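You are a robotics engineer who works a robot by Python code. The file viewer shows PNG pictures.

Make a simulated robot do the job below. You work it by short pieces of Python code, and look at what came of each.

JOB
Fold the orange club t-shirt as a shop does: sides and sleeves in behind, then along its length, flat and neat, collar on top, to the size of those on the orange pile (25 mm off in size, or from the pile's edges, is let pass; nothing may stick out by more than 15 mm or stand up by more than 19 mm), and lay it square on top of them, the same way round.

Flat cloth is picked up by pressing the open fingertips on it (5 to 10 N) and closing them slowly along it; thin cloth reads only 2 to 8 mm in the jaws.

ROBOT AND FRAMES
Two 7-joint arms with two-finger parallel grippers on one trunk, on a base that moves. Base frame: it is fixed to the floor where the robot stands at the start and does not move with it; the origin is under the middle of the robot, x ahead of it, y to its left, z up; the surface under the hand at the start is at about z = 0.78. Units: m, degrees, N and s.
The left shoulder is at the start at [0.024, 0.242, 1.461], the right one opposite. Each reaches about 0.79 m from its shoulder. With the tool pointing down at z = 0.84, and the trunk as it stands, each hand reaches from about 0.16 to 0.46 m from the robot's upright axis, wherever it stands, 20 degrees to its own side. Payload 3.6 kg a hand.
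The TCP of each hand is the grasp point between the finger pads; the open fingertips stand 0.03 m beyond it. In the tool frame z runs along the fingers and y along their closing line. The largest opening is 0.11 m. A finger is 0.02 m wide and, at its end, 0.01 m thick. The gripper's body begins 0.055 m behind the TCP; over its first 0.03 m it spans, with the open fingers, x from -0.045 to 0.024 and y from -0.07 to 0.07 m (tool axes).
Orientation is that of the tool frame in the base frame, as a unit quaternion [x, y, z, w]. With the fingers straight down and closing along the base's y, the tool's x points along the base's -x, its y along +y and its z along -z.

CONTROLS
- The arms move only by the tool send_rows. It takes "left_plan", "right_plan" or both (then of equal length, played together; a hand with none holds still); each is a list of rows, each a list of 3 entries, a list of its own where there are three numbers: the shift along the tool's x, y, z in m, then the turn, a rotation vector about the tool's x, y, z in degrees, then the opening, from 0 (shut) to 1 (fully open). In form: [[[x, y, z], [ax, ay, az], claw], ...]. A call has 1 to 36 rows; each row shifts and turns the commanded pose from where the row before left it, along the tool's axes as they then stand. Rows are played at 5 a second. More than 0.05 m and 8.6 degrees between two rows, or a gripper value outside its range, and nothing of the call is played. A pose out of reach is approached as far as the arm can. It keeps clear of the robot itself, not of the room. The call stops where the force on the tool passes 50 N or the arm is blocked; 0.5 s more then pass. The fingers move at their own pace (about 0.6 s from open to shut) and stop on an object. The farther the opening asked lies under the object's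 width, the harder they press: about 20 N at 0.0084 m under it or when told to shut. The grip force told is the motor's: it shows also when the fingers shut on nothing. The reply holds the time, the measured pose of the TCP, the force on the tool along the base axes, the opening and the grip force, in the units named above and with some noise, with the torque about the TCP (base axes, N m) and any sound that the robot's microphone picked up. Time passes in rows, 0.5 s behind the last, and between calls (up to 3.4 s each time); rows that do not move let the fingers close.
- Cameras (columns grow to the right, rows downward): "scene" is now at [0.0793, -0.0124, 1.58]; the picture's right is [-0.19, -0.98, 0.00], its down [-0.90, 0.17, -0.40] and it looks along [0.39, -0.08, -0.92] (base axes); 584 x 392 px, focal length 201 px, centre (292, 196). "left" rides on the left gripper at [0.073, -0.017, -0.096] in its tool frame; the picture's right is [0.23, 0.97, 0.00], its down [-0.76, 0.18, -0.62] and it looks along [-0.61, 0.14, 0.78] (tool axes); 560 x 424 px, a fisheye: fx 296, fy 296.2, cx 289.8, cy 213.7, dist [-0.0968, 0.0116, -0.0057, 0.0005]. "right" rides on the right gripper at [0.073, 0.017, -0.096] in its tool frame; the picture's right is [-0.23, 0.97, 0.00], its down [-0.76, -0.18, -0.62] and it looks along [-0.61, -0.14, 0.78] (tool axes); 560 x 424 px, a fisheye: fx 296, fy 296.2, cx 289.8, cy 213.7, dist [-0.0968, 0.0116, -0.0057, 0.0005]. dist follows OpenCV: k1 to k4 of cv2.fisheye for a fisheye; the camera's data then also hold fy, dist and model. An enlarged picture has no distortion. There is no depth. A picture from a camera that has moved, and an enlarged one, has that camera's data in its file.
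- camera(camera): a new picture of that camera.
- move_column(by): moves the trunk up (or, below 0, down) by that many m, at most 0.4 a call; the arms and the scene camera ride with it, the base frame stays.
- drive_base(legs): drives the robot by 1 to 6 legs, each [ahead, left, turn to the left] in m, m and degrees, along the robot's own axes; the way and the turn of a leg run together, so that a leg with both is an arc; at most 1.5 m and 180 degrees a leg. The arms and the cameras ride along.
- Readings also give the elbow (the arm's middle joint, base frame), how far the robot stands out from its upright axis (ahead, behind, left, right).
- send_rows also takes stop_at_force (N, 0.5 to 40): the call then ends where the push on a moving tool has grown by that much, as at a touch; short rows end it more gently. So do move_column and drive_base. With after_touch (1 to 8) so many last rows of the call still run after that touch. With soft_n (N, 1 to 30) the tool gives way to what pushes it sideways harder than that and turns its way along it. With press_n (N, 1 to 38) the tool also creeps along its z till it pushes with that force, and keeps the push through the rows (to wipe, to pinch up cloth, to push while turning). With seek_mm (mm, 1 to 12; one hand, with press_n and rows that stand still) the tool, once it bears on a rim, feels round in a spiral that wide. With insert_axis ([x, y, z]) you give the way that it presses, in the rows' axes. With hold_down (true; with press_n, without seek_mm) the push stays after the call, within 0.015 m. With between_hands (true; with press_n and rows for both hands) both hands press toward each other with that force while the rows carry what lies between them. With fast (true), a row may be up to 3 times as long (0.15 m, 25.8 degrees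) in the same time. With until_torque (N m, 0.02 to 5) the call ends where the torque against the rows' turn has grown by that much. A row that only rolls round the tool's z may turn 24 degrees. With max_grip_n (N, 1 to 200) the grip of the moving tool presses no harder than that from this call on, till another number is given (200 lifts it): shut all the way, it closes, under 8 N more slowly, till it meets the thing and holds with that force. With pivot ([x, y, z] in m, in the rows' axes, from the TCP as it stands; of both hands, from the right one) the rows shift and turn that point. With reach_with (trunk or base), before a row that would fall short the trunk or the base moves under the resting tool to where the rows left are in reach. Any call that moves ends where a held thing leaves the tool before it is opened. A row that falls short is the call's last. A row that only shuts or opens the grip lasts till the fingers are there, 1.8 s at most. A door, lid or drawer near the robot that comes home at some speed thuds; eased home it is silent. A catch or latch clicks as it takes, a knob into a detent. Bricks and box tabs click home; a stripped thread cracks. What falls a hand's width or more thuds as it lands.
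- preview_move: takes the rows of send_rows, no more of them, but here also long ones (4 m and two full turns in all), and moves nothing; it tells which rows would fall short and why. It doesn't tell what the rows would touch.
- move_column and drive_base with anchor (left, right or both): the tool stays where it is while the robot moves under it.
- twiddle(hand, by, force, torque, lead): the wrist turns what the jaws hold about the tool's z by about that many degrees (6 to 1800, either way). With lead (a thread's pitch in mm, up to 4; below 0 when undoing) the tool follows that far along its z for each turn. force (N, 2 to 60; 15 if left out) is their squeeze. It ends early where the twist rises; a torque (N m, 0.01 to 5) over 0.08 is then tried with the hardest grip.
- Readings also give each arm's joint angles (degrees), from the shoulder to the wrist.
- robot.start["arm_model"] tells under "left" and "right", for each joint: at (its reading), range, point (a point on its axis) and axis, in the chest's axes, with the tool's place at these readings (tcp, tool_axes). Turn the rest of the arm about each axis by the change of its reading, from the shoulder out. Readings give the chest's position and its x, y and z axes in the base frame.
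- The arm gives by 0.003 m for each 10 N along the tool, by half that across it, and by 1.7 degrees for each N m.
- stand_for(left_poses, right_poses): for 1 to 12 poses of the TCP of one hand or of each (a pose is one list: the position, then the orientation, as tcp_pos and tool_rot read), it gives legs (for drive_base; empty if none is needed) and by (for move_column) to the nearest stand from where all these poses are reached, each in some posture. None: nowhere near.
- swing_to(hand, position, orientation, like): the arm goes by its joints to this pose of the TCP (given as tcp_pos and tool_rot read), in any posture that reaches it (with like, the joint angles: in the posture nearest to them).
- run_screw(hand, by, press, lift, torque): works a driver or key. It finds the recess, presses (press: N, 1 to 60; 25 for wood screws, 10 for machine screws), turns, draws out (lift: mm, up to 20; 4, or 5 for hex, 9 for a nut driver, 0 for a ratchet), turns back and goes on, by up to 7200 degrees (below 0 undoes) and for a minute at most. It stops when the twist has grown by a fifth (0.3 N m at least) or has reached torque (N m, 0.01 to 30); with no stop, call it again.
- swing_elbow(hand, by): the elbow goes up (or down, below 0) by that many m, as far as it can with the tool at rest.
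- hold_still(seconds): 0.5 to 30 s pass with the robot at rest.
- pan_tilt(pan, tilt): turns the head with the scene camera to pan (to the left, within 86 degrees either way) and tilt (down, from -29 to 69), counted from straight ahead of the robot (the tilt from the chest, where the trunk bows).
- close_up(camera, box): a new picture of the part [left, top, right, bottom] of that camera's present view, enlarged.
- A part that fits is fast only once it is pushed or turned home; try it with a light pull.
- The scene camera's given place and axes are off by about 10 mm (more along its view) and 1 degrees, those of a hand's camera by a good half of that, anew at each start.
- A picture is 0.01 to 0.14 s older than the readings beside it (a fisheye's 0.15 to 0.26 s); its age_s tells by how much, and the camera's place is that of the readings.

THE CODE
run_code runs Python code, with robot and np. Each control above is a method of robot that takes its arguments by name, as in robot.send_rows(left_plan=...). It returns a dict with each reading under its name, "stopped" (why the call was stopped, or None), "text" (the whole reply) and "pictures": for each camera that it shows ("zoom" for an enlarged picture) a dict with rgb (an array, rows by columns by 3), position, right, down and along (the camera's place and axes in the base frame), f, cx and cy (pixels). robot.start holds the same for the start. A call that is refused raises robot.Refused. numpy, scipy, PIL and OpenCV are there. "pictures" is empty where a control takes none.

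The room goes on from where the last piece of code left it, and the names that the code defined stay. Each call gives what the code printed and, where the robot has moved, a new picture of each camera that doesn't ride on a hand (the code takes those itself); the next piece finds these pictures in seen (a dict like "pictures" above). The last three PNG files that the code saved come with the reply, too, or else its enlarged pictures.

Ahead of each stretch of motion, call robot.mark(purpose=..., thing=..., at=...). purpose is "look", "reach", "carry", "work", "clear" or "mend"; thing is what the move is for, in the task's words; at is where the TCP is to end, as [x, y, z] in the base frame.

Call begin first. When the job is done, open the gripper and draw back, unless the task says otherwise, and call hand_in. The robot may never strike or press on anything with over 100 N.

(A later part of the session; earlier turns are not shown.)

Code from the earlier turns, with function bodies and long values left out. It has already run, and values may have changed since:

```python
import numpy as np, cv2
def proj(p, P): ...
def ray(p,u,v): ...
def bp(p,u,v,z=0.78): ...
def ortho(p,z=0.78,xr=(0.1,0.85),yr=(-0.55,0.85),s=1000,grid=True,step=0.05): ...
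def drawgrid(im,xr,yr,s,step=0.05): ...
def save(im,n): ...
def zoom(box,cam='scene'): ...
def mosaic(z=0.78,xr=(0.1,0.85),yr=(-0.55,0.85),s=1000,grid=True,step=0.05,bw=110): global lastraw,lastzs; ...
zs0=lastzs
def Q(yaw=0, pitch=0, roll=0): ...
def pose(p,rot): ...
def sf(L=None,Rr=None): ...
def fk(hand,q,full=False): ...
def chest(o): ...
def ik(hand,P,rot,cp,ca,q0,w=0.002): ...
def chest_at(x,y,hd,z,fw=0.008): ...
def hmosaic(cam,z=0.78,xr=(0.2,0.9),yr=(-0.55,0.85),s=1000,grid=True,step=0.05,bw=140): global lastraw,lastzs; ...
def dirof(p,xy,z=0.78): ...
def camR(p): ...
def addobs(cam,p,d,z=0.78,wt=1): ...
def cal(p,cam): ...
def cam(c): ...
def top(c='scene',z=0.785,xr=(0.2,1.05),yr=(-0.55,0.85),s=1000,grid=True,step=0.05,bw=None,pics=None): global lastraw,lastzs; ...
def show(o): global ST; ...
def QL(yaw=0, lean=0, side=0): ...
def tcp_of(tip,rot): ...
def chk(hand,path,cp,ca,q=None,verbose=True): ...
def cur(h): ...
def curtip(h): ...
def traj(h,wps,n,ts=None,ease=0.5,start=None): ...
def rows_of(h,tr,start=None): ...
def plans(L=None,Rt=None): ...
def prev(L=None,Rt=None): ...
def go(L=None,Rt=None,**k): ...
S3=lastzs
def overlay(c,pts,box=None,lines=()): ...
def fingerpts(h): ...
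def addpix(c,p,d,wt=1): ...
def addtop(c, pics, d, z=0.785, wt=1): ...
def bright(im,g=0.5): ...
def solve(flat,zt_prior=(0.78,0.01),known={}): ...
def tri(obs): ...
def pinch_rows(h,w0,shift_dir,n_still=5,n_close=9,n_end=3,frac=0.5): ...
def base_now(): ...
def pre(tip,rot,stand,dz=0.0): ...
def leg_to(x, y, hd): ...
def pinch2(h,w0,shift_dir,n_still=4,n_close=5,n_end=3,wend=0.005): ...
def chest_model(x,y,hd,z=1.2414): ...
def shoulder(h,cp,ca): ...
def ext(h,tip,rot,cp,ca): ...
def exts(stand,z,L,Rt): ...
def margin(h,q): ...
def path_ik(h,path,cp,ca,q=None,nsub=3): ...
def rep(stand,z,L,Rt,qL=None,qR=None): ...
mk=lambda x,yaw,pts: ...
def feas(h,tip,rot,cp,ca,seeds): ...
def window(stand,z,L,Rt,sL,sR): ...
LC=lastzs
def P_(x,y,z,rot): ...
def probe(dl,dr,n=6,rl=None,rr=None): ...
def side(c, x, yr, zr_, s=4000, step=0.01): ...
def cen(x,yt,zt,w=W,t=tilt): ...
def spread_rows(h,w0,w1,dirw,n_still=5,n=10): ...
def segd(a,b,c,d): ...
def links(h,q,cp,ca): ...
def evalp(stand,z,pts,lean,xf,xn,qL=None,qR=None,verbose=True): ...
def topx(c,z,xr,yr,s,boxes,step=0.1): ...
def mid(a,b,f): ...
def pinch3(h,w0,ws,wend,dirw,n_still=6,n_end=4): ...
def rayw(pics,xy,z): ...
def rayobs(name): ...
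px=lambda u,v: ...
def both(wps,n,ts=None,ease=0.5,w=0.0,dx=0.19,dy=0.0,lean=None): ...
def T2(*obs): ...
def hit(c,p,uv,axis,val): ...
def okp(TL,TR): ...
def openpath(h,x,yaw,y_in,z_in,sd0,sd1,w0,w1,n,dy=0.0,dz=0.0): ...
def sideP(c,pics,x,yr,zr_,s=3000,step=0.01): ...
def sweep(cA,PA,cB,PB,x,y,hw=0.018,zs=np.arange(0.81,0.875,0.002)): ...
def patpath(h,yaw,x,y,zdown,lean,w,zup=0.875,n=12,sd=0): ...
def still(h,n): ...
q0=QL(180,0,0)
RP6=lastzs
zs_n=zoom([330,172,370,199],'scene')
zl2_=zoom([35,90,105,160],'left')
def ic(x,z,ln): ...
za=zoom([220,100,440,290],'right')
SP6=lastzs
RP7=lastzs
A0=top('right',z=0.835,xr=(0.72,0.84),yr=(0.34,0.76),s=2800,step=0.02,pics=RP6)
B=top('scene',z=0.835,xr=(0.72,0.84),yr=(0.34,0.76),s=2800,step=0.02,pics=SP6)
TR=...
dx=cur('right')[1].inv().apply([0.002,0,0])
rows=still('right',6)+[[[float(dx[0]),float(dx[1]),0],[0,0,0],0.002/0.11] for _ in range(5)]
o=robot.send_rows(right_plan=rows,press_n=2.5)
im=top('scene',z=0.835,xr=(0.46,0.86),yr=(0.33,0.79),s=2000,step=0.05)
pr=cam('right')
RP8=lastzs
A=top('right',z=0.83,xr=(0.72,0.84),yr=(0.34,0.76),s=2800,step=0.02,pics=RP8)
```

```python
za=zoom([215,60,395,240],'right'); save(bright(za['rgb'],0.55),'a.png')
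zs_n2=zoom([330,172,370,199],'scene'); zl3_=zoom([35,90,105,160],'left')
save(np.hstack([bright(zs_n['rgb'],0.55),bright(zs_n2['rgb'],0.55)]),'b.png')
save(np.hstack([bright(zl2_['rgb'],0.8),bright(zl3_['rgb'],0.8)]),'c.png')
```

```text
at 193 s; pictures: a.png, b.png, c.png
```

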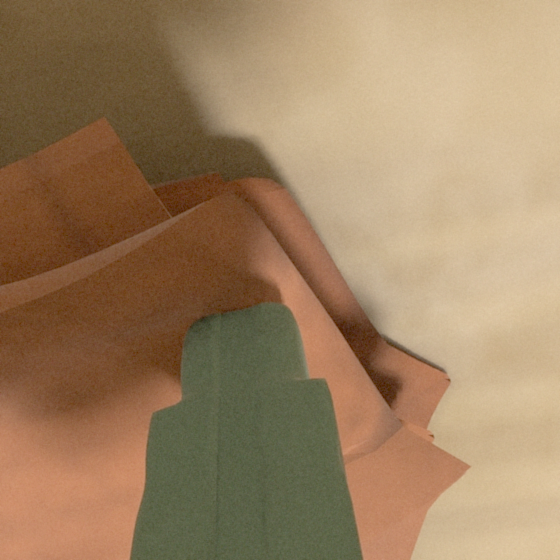

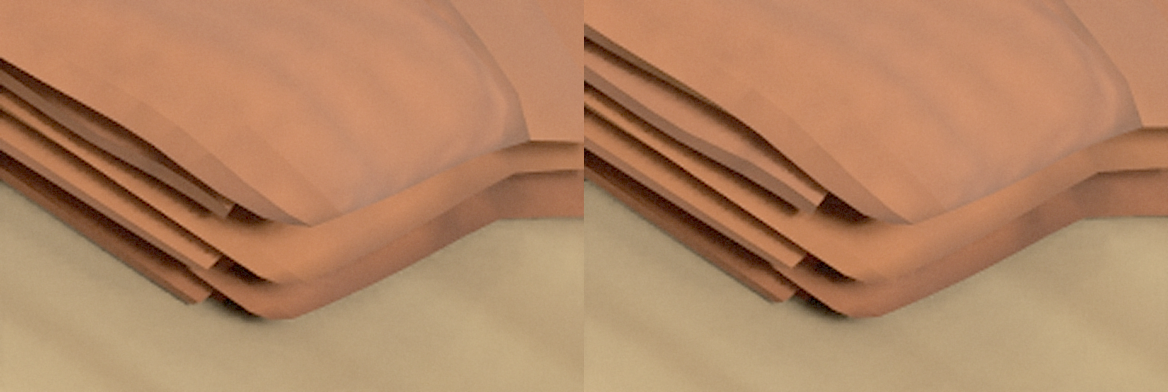

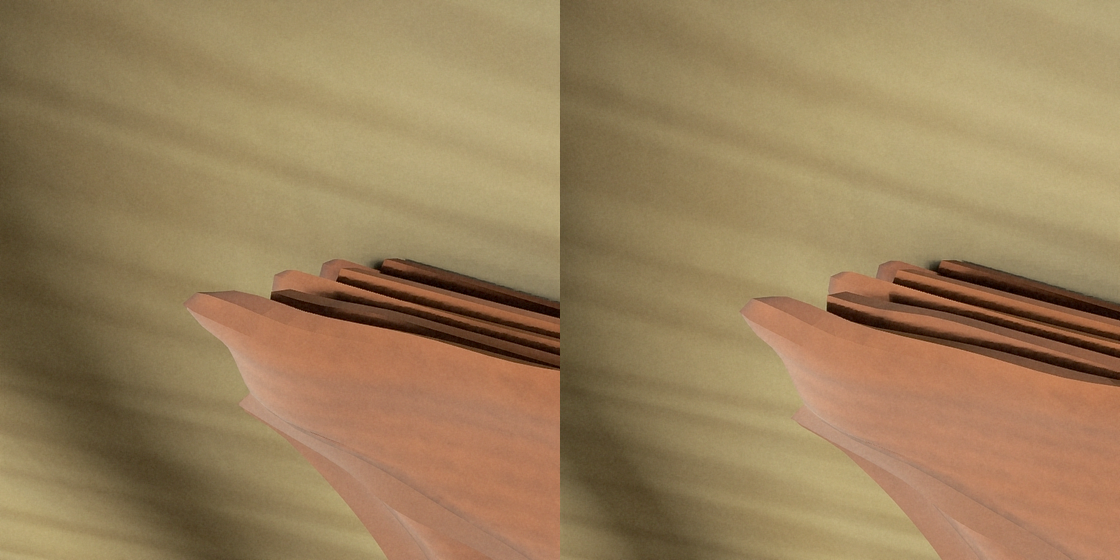

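```python
TR=traj('right',[([0.769,0.404,0.856],q0,0.002)],4,ease=0.4)
robot.mark(purpose='clear',thing='orange club t-shirt',at=[0.769,0.404,0.886])
o=go(None,TR)
im=top('scene',z=0.835,xr=(0.46,0.86),yr=(0.33,0.79),s=2000,step=0.05); save(im,'a.png'); SP8=lastzs
top('right',z=0.83,xr=(0.6,0.85),yr=(0.33,0.76)); RP9=lastzs
ims=[bright(top('right',z=0.83,xr=(0.73,0.83),yr=(0.34,0.66),s=3400,step=0.01,pics=P_),0.65) for P_ in (RP7,RP8,RP9)]
save(np.vstack(ims),'b.png'); print(cal(RP9[0],'right')['position'])
```

```text
right_plan 4 max step 0.0082 0.05
stopped: None
  clock 195.3;  left_tcp_pos [0.4562, 0.6601, 0.9582];  left_tool_rot [0.0, 0.998, 0.003, 0.069];  left_contact_force [0.3, -0.5, -1.0];  left_gripper_width 0.0798;  left_finger_force 0.0;  left_joint angles [83.8, 17.0, -73.7, 101.2, 113.3, -120.5, 74.6];  left_elbow [0.181, 0.7929, 1.084];  right_tcp_pos [0.7697, 0.4039, 0.8846];  right_tool_rot [1.0, -0.001, 0.0, 0.001];  right_contact_force [0.2, 0.2, -0.1];  right_gripper_width 0.0;  right_finger_force 16.2;  right_joint angles [70.8, 61.3, -65.9, 93.0, 111.0, -108.1, -70.2];  right_elbow [0.6679, 0.1331, 1.0869];  right joints allow a turn about the tool's z of [250.0, -100.0];  trunk travel left (down, up) [-0.277, 0.486];  robot x, y, heading [0.1389, 0.31, 46.1];  stands out [0.56, 0.31, 0.37, 0.57];  chest position [0.1834, 0.3533, 1.1636];  head pan, tilt [-10.8, 66.3];
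tips [0.4603 0.6603 0.9285] [0.7697 0.4038 0.8546]
[0.83558024 0.39302278 0.98284694]
at 195 s; pictures: scene, a.png, b.png
```

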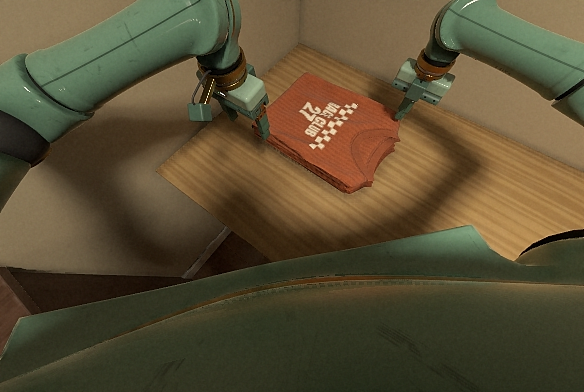

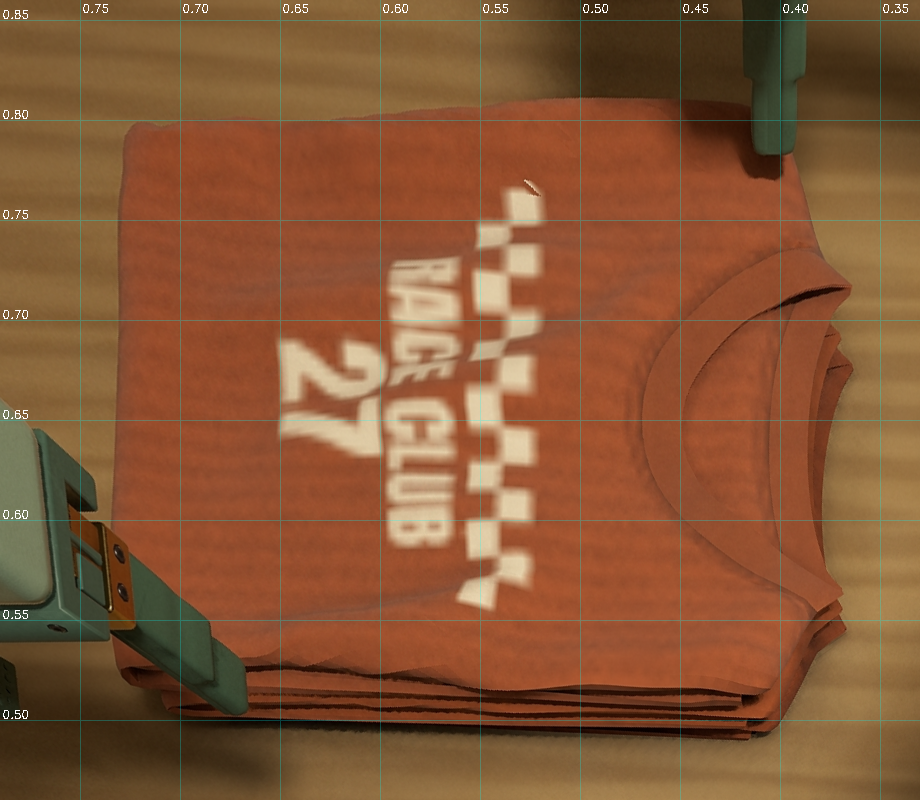

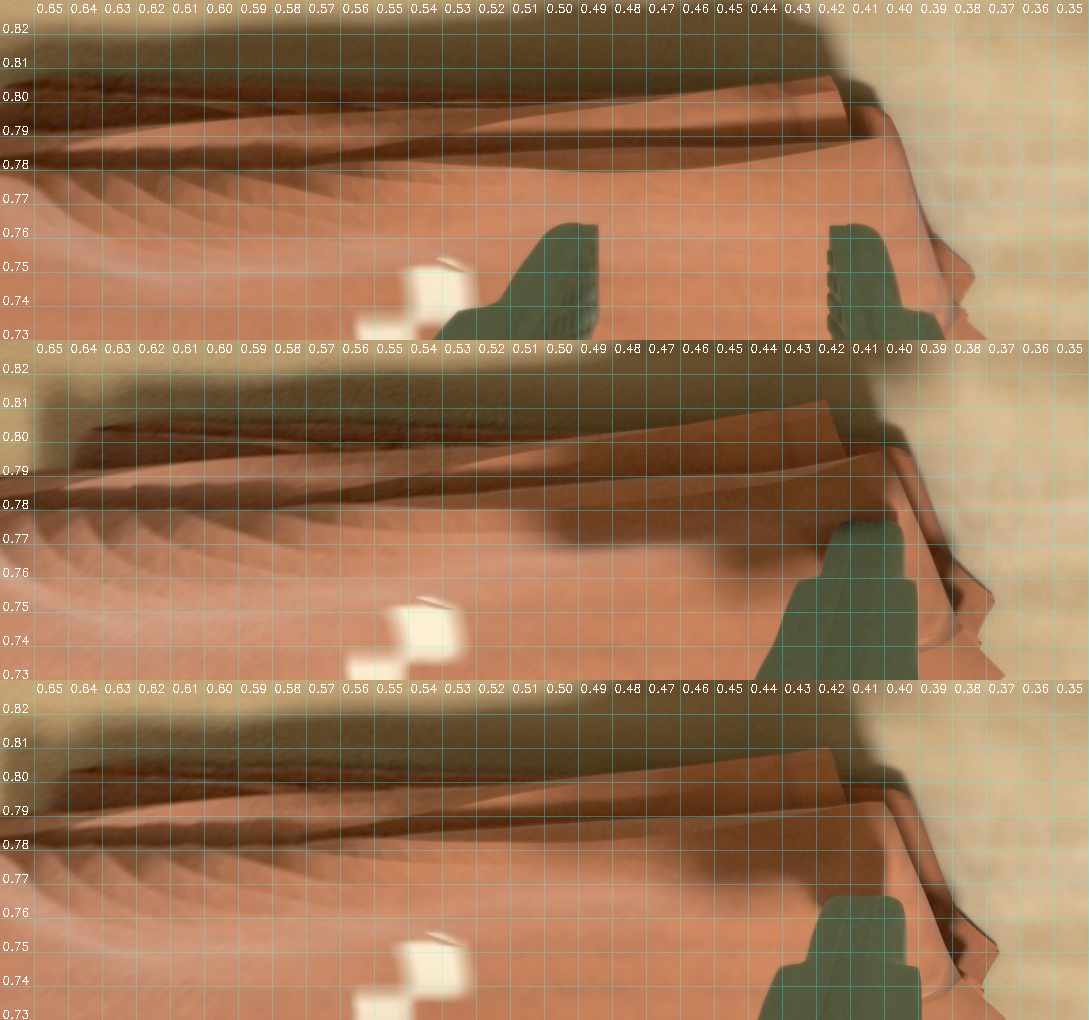

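```python
TR=traj('right',[([0.750,0.402,0.851],q0,0.002),([0.747,0.402,0.831],q0,0.002)],5,ts=[0.5,1],ease=0.4)
robot.mark(purpose='work',thing='orange club t-shirt: draw the hem flap in',at=[0.72,0.402,0.86])
o=go(None,TR)
dx=cur('right')[1].inv().apply([-0.003,0,0])
rows=still('right',4)+[[[float(dx[0]),float(dx[1]),0],[0,0,0],0.002/0.11] for _ in range(8)]
o=robot.send_rows(right_plan=rows,press_n=2.5); show(o); print(curtip('right'))
im=top('scene',z=0.835,xr=(0.46,0.86),yr=(0.33,0.79),s=2000,step=0.05); save(im,'a.png'); SP9=lastzs
top('right',z=0.83,xr=(0.6,0.85),yr=(0.33,0.76)); RP10=lastzs
ims=[bright(top('right',z=0.83,xr=(0.70,0.83),yr=(0.34,0.66),s=3400,step=0.01,pics=P_),0.65) for P_ in (RP9,RP10)]
save(np.vstack(ims),'b.png'); print(cal(RP10[0],'right')['position'])
```

```text
right_plan 5 max step 0.0095 0.07
stopped: None
  clock 196.8;  left_tcp_pos [0.4562, 0.6601, 0.9583];  left_tool_rot [0.0, 0.998, 0.003, 0.069];  left_contact_force [0.4, -0.6, -0.7];  left_gripper_width 0.0798;  left_finger_force 0.0;  left_joint angles [83.8, 17.0, -73.7, 101.2, 113.3, -120.5, 74.6];  left_elbow [0.181, 0.7929, 1.084];  right_tcp_pos [0.7472, 0.4018, 0.8617];  right_tool_rot [1.0, -0.001, 0.0, 0.001];  right_contact_force [0.4, -0.2, 0.7];  right_gripper_width 0.0;  right_finger_force 15.9;  right_joint angles [67.3, 62.1, -66.6, 97.4, 107.4, -104.2, -68.2];  right_elbow [0.664, 0.1261, 1.079];  right joints allow a turn about the tool's z of [240.0, -100.0];  trunk travel left (down, up) [-0.277, 0.486];  robot x, y, heading [0.1389, 0.31, 46.1];  stands out [0.54, 0.31, 0.37, 0.58];  chest position [0.1834, 0.3533, 1.1636];  head pan, tilt [-10.8, 66.3];
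tips [0.4603 0.6603 0.9286] [0.7472 0.4017 0.8317]
stopped: None
  clock 199.6;  left_tcp_pos [0.4563, 0.6601, 0.9582];  left_tool_rot [0.0, 0.998, 0.003, 0.069];  left_contact_force [0.4, -0.3, -0.9];  left_gripper_width 0.0798;  left_finger_force 0.0;  left_joint angles [83.8, 17.0, -73.7, 101.2, 113.3, -120.5, 74.6];  left_elbow [0.181, 0.7929, 1.084];  right_tcp_pos [0.7234, 0.4014, 0.858];  right_tool_rot [1.0, -0.001, 0.001, 0.001];  right_contact_force [1.5, -0.1, 2.1];  right_gripper_width 0.0;  right_finger_force 15.7;  right_joint angles [66.1, 63.0, -67.4, 102.8, 106.2, -103.5, -63.9];  right_elbow [0.662, 0.12, 1.078];  right joints allow a turn about the tool's z of [240.0, -110.0];  trunk travel left (down, up) [-0.277, 0.486];  robot x, y, heading [0.1389, 0.31, 46.1];  stands out [0.53, 0.31, 0.37, 0.58];  chest position [0.1835, 0.3532, 1.1636];  head pan, tilt [-10.8, 66.3];
[0.72345994 0.40133994 0.82800012]
[0.78877984 0.3906259  0.9563331 ]
at 200 s; pictures: scene, a.png, b.png
```

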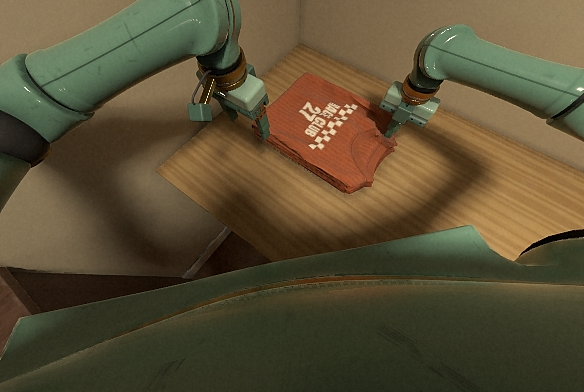

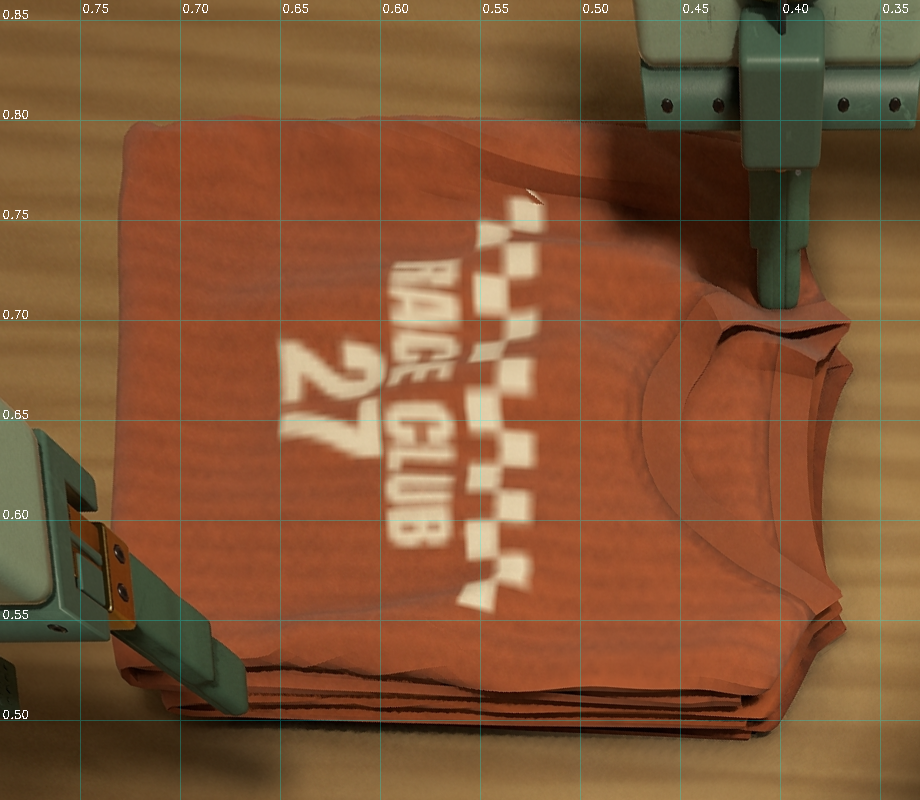

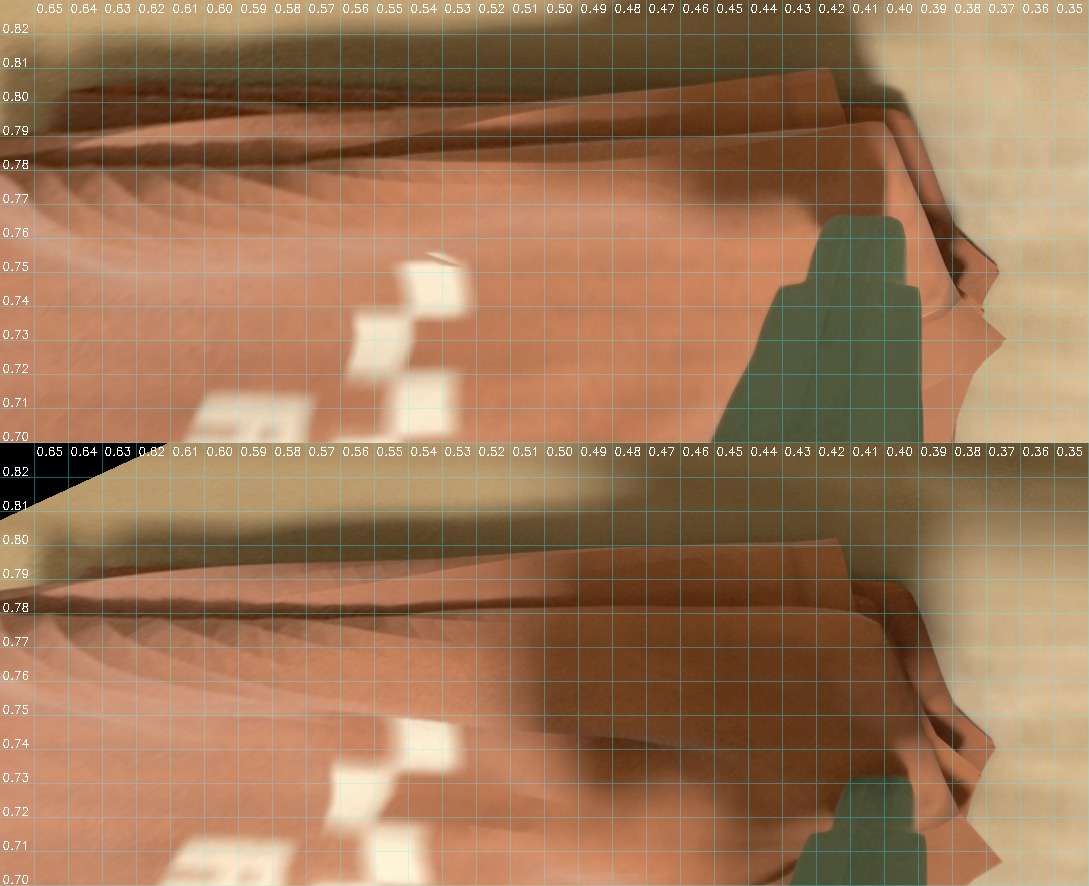

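```python
zc=zoom([350,110,410,170],'scene'); save(bright(zc['rgb'],0.55),'a.png')
zl4=zoom([50,170,130,270],'left'); save(bright(zl4['rgb'],0.8),'b.png')
pr=cam('right'); save(bright(pr['rgb'],0.65),'c.png')
```

```text
at 200 s; pictures: a.png, b.png, c.png
```

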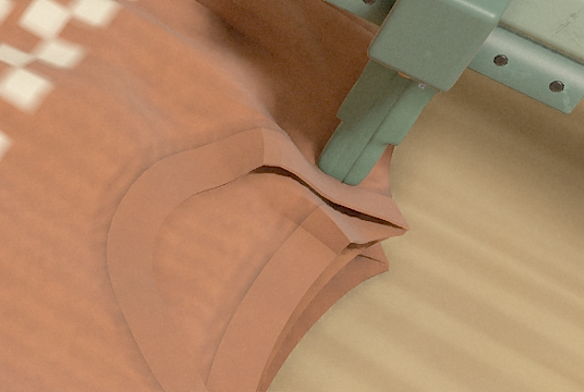

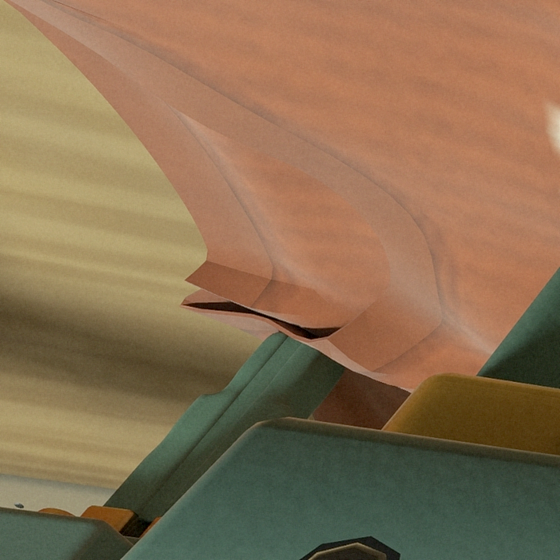

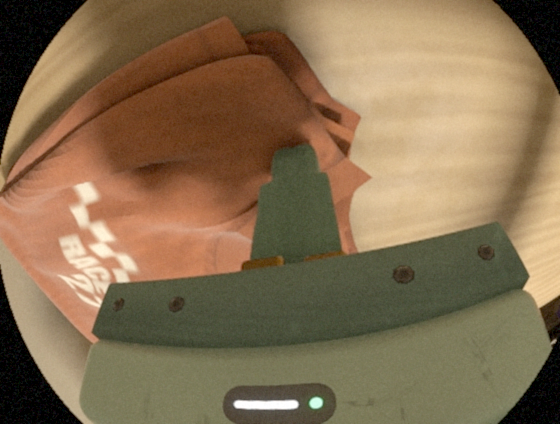

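```python
TR=traj('right',[([0.7255,0.401,0.845],q0,0.002),([0.732,0.396,0.872],q0,0.002)],6,ts=[0.5,1],ease=0.4)
robot.mark(purpose='clear',thing='orange club t-shirt',at=[0.732,0.396,0.902])
o=go(None,TR)
im=top('scene',z=0.835,xr=(0.46,0.86),yr=(0.33,0.79),s=2000,step=0.05); save(im,'a.png'); SP10=lastzs
top('right',z=0.83,xr=(0.6,0.85),yr=(0.33,0.76)); RP11=lastzs
ims=[bright(top('right',z=0.83,xr=(0.68,0.83),yr=(0.34,0.66),s=3400,step=0.01,pics=P_),0.65) for P_ in (RP11,)]
save(np.vstack(ims),'b.png'); print(cal(RP11[0],'right')['position'])
zl4=zoom([50,170,130,270],'left'); zc=zoom([350,110,410,170],'scene')
save(np.hstack([bright(zl4['rgb'],0.8)[80:472],bright(zc['rgb'],0.55)]),'c.png')
```

```text
right_plan 6 max step 0.0109 0.09
stopped: None
  clock 201.3;  left_tcp_pos [0.4562, 0.6602, 0.9582];  left_tool_rot [0.0, 0.998, 0.003, 0.069];  left_contact_force [0.5, -0.5, -0.8];  left_gripper_width 0.0798;  left_finger_force 0.0;  left_joint angles [83.7, 17.0, -73.7, 101.2, 113.3, -120.5, 74.6];  left_elbow [0.181, 0.7929, 1.084];  right_tcp_pos [0.7318, 0.3956, 0.9014];  right_tool_rot [1.0, 0.003, -0.003, -0.003];  right_contact_force [0.5, 0.2, 0.1];  right_gripper_width 0.0;  right_finger_force 15.6;  right_joint angles [70.9, 65.4, -66.1, 104.0, 113.6, -109.3, -63.0];  right_elbow [0.6651, 0.1131, 1.0971];  right joints allow a turn about the tool's z of [240.0, -110.0];  trunk travel left (down, up) [-0.277, 0.486];  robot x, y, heading [0.1389, 0.31, 46.1];  stands out [0.53, 0.31, 0.37, 0.59];  chest position [0.1835, 0.3533, 1.1635];  head pan, tilt [-10.8, 66.3];
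tips [0.4603 0.6604 0.9285] [0.7316 0.3958 0.8714]
[0.79812522 0.38485684 0.99903092]
at 201 s; pictures: scene, a.png, b.png, c.png
```

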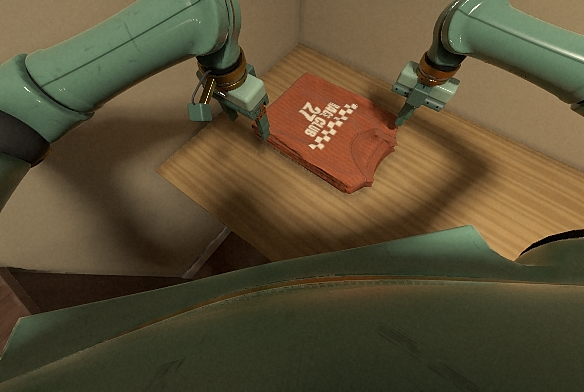

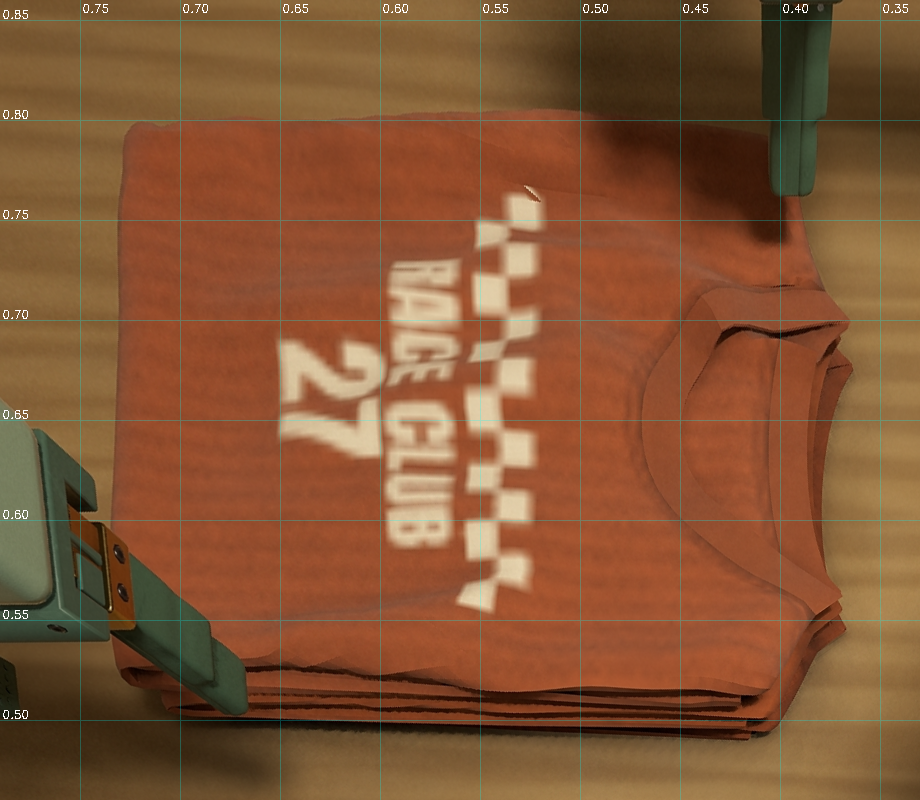

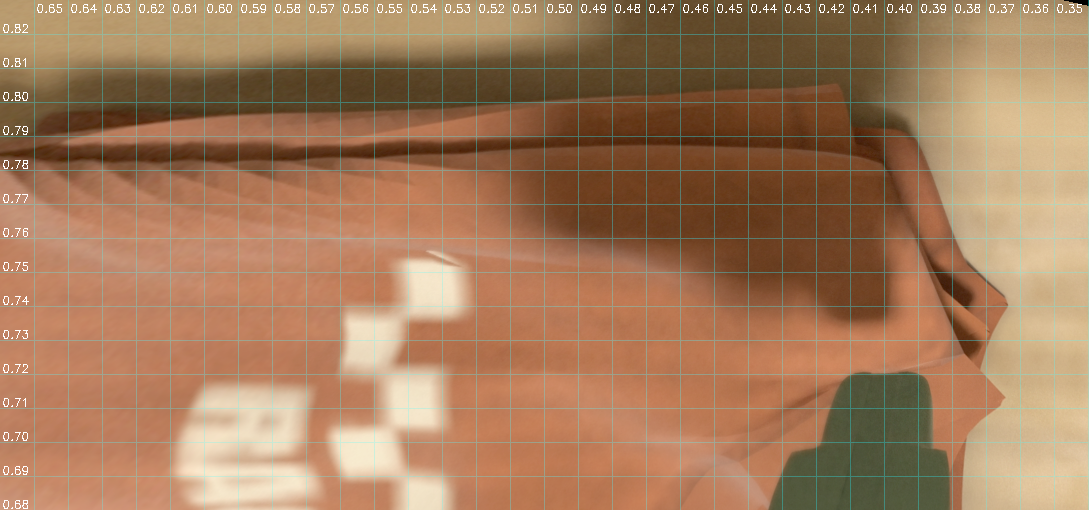

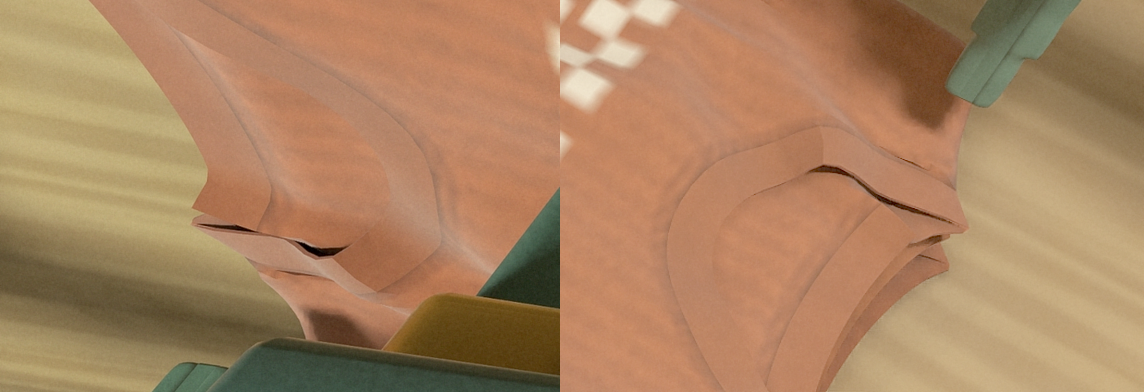

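```python
TR=traj('right',[([0.738,0.384,0.855],q0,0.002),([0.738,0.383,0.829],q0,0.002)],6,ts=[0.45,1],ease=0.4)
robot.mark(purpose='mend',thing='orange club t-shirt: draw the hump out of the collar',at=[0.764,0.383,0.856])
o=go(None,TR)
dx=cur('right')[1].inv().apply([0.003,0,0])
rows=still('right',4)+[[[float(dx[0]),float(dx[1]),0],[0,0,0],0.002/0.11] for _ in range(6)]
o=robot.send_rows(right_plan=rows,press_n=2.5); show(o); print(curtip('right'))
im=top('scene',z=0.835,xr=(0.46,0.86),yr=(0.33,0.79),s=2000,step=0.05); save(im,'a.png'); SP11=lastzs
top('right',z=0.83,xr=(0.6,0.85),yr=(0.33,0.76)); RP12=lastzs
ims=[bright(top('right',z=0.83,xr=(0.68,0.83),yr=(0.34,0.66),s=3400,step=0.01,pics=P_),0.65) for P_ in (RP12,)]
save(np.vstack(ims),'b.png'); print(cal(RP12[0],'right')['position'])
```

```text
right_plan 6 max step 0.0099 0.23
stopped: None
  clock 202.8;  left_tcp_pos [0.4563, 0.6602, 0.9582];  left_tool_rot [0.0, 0.998, 0.003, 0.069];  left_contact_force [0.7, -0.5, -0.7];  left_gripper_width 0.0798;  left_finger_force 0.1;  left_joint angles [83.8, 17.0, -73.7, 101.2, 113.3, -120.5, 74.6];  left_elbow [0.181, 0.7929, 1.084];  right_tcp_pos [0.7383, 0.3833, 0.8589];  right_tool_rot [1.0, 0.0, 0.004, -0.002];  right_contact_force [0.3, 0.4, 0.0];  right_gripper_width 0.0;  right_finger_force 16.1;  right_joint angles [64.9, 65.8, -66.1, 102.0, 106.2, -101.8, -68.2];  right_elbow [0.6598, 0.1049, 1.0839];  right joints allow a turn about the tool's z of [240.0, -100.0];  trunk travel left (down, up) [-0.277, 0.486];  robot x, y, heading [0.1389, 0.31, 46.1];  stands out [0.52, 0.31, 0.37, 0.59];  chest position [0.1835, 0.3533, 1.1636];  head pan, tilt [-10.8, 66.3];
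tips [0.4604 0.6604 0.9285] [0.7385 0.3834 0.8289]
stopped: None
  clock 205.1;  left_tcp_pos [0.4558, 0.6601, 0.9583];  left_tool_rot [0.0, 0.998, 0.003, 0.069];  left_contact_force [0.5, -0.5, -0.8];  left_gripper_width 0.0798;  left_finger_force 0.1;  left_joint angles [83.7, 17.0, -73.7, 101.2, 113.3, -120.5, 74.6];  left_elbow [0.181, 0.7929, 1.084];  right_tcp_pos [0.7553, 0.3829, 0.8545];  right_tool_rot [1.0, 0.0, 0.003, -0.002];  right_contact_force [-1.1, 0.1, 2.0];  right_gripper_width 0.0;  right_finger_force 16.3;  right_joint angles [64.8, 64.7, -65.5, 97.5, 106.1, -101.3, -72.1];  right_elbow [0.6601, 0.1111, 1.0811];  right joints allow a turn about the tool's z of [240.0, -100.0];  trunk travel left (down, up) [-0.277, 0.486];  robot x, y, heading [0.1389, 0.31, 46.1];  stands out [0.54, 0.31, 0.37, 0.58];  chest position [0.1829, 0.3532, 1.1636];  head pan, tilt [-10.8, 66.3];
[0.75548    0.38302    0.82450078]
[0.82056318 0.37180541 0.95306168]
at 205 s; pictures: scene, a.png, b.png
```

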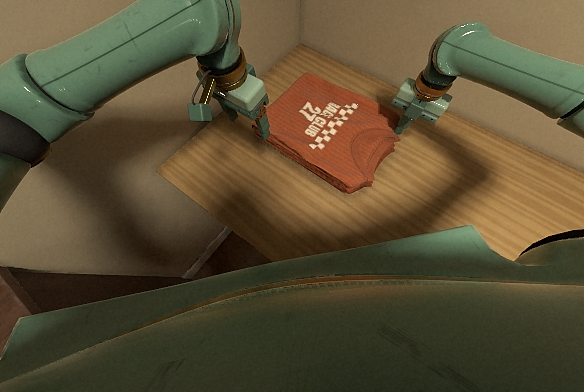

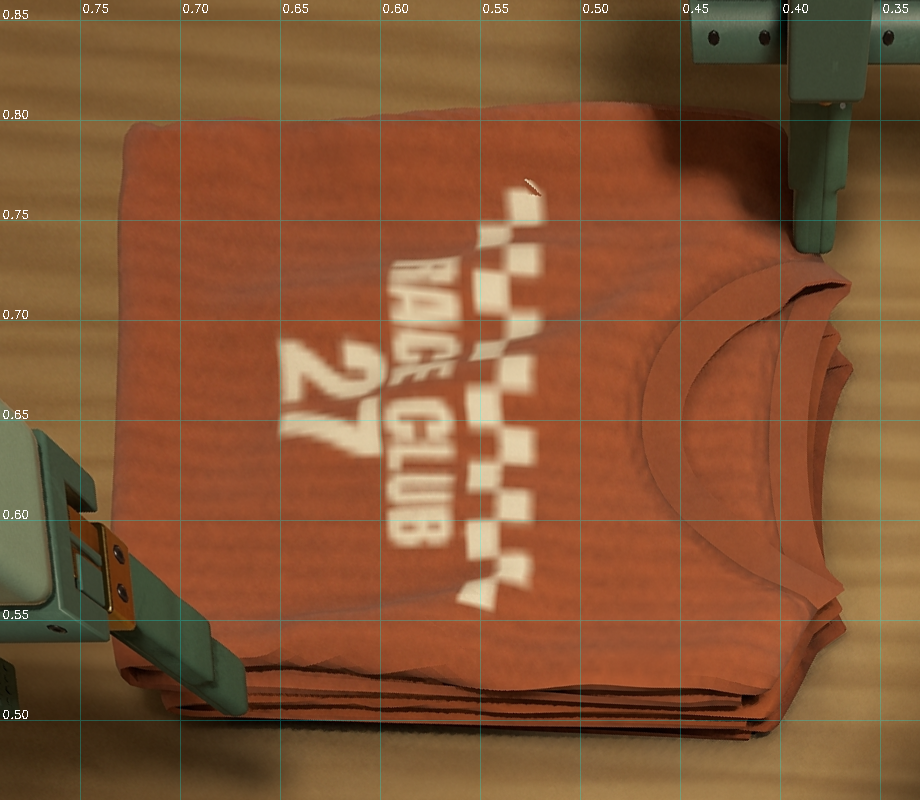

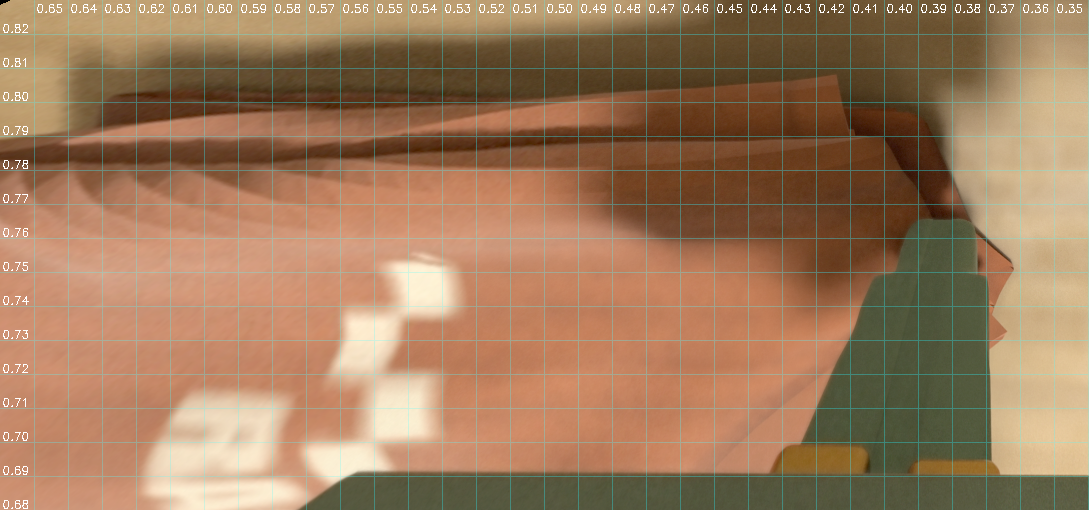

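```python
A=top('scene',z=0.787,xr=(0.2,0.8),yr=(-0.55,0.35),s=1200,pics=S3)
B=top('scene',z=0.787,xr=(0.3,1.0),yr=(-0.55,0.35),s=1200,pics=zs0)
save(bright(A,0.7),'a.png'); save(bright(B,0.7),'b.png')
C=top('left',z=0.787,xr=(0.2,0.7),yr=(-0.55,0.2),s=1400,pics=LC); save(bright(C,0.7),'c.png')
```

```text
at 205 s; pictures: a.png, b.png, c.png
```

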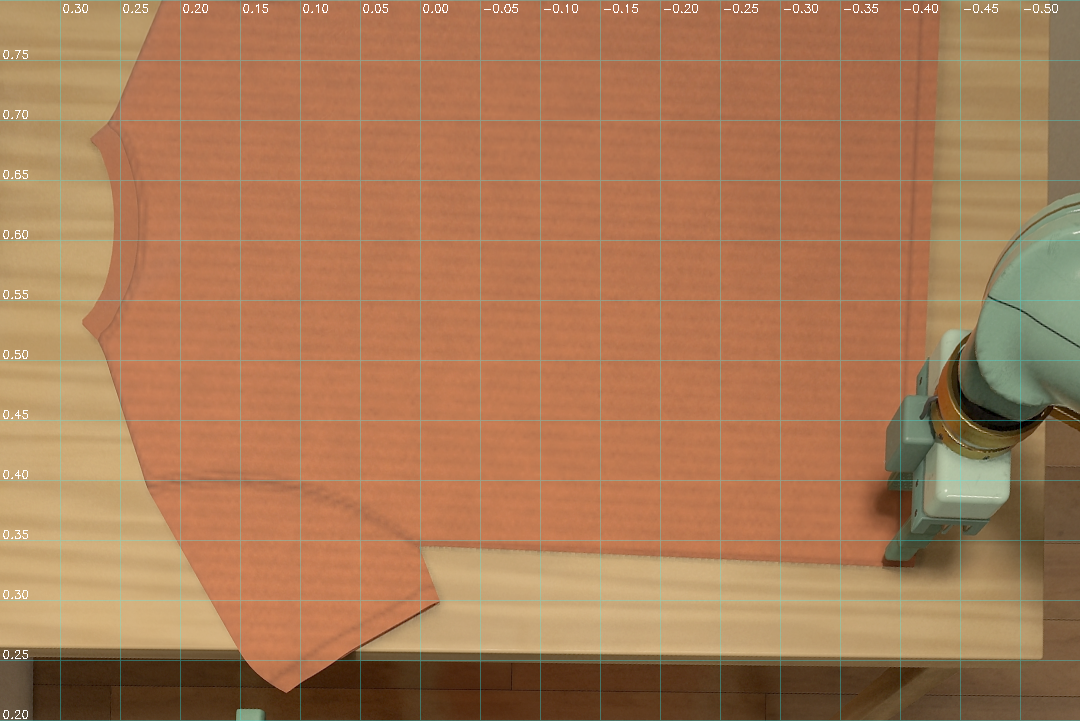

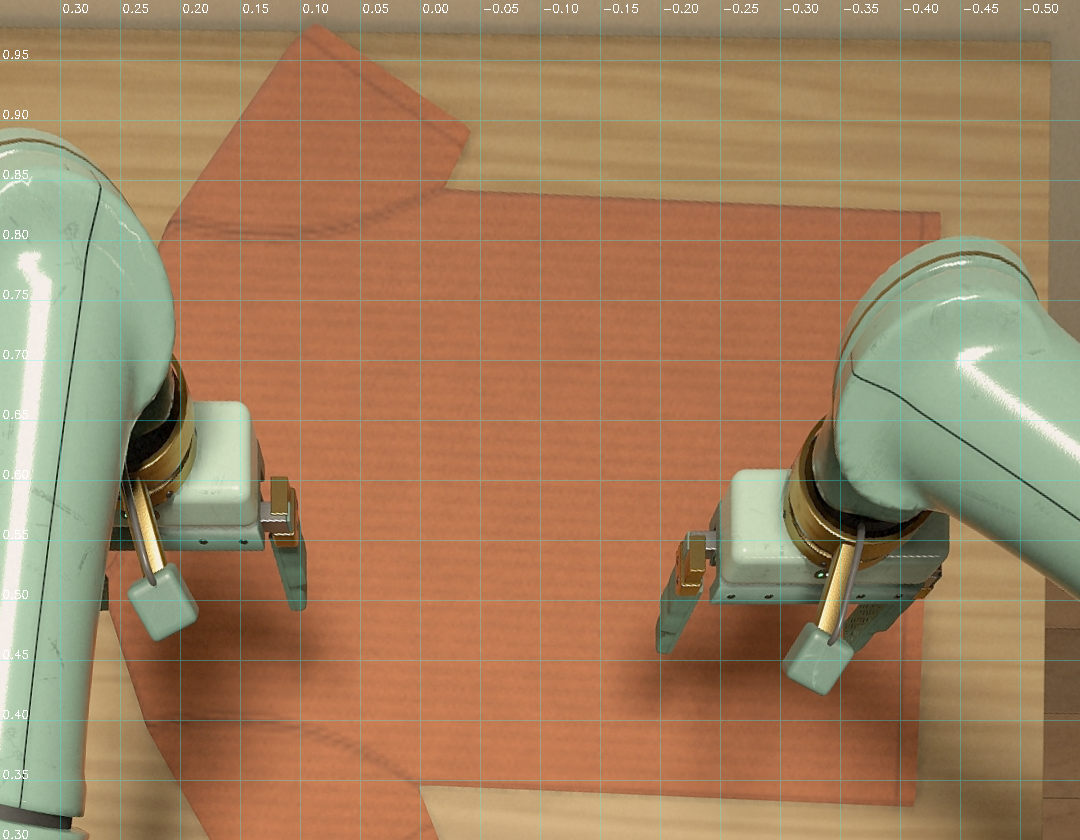

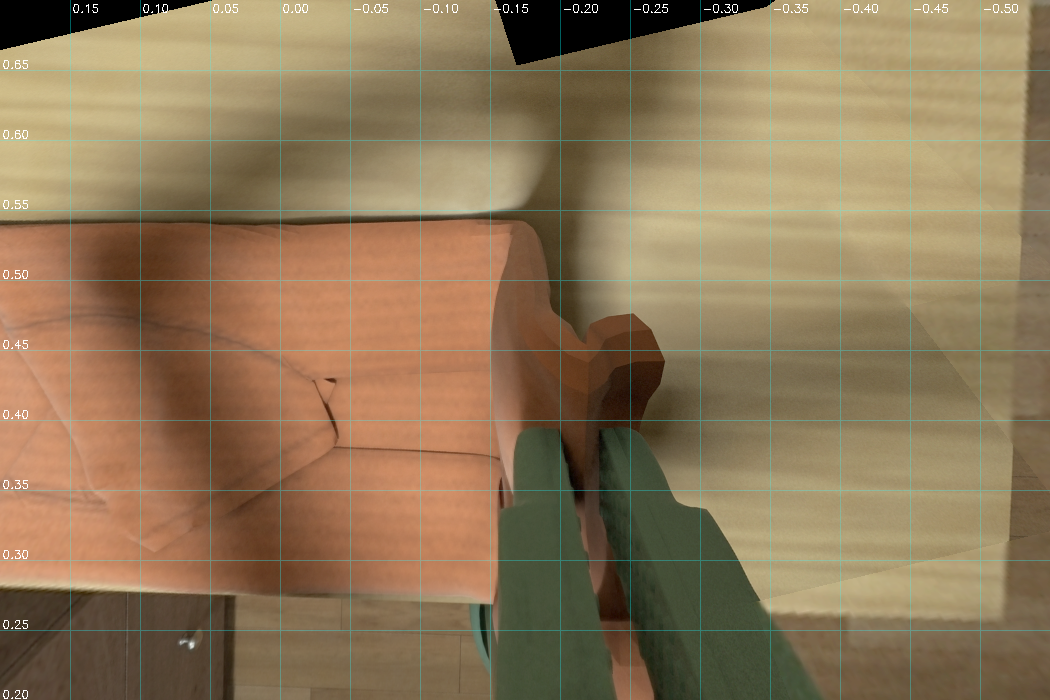

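```python
robot.mark(purpose='work',thing='orange club t-shirt: centre the top half on the hem',at=[0.766,0.383,0.855])
dx=cur('right')[1].inv().apply([0.0028,0,0])
rows=[[[float(dx[0]),float(dx[1]),0],[0,0,0],0.002/0.11] for _ in range(4)]
o=robot.send_rows(right_plan=rows,press_n=2.5); show(o); print(curtip('right'))
im=top('scene',z=0.835,xr=(0.46,0.86),yr=(0.33,0.79),s=2000,step=0.05); save(im,'a.png'); SP12=lastzs
top('right',z=0.83,xr=(0.6,0.85),yr=(0.33,0.76)); RP13=lastzs
ims=[bright(top('right',z=0.83,xr=(0.72,0.83),yr=(0.34,0.66),s=3400,step=0.01,pics=P_),0.65) for P_ in (RP12,RP13)]
save(np.vstack(ims),'b.png'); print(cal(RP13[0],'right')['position'])
```

```text
stopped: None
  clock 206.3;  left_tcp_pos [0.4562, 0.6601, 0.9582];  left_tool_rot [0.0, 0.998, 0.003, 0.069];  left_contact_force [0.7, -0.5, -0.8];  left_gripper_width 0.0798;  left_finger_force 0.1;  left_joint angles [83.8, 17.0, -73.7, 101.2, 113.3, -120.5, 74.6];  left_elbow [0.181, 0.7929, 1.084];  right_tcp_pos [0.7668, 0.3836, 0.8546];  right_tool_rot [1.0, 0.001, 0.002, -0.002];  right_contact_force [-0.8, 0.1, 1.9];  right_gripper_width 0.0;  right_finger_force 15.9;  right_joint angles [65.2, 63.9, -65.1, 94.6, 106.4, -101.6, -74.2];  right_elbow [0.6609, 0.1152, 1.08];  right joints allow a turn about the tool's z of [250.0, -100.0];  trunk travel left (down, up) [-0.277, 0.486];  robot x, y, heading [0.1389, 0.31, 46.1];  stands out [0.54, 0.31, 0.37, 0.58];  chest position [0.1834, 0.3533, 1.1635];  head pan, tilt [-10.8, 66.3];
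[0.76691988 0.38372012 0.82460048]
[0.83225689 0.37240086 0.95315964]
at 206 s; pictures: scene, a.png, b.png
```

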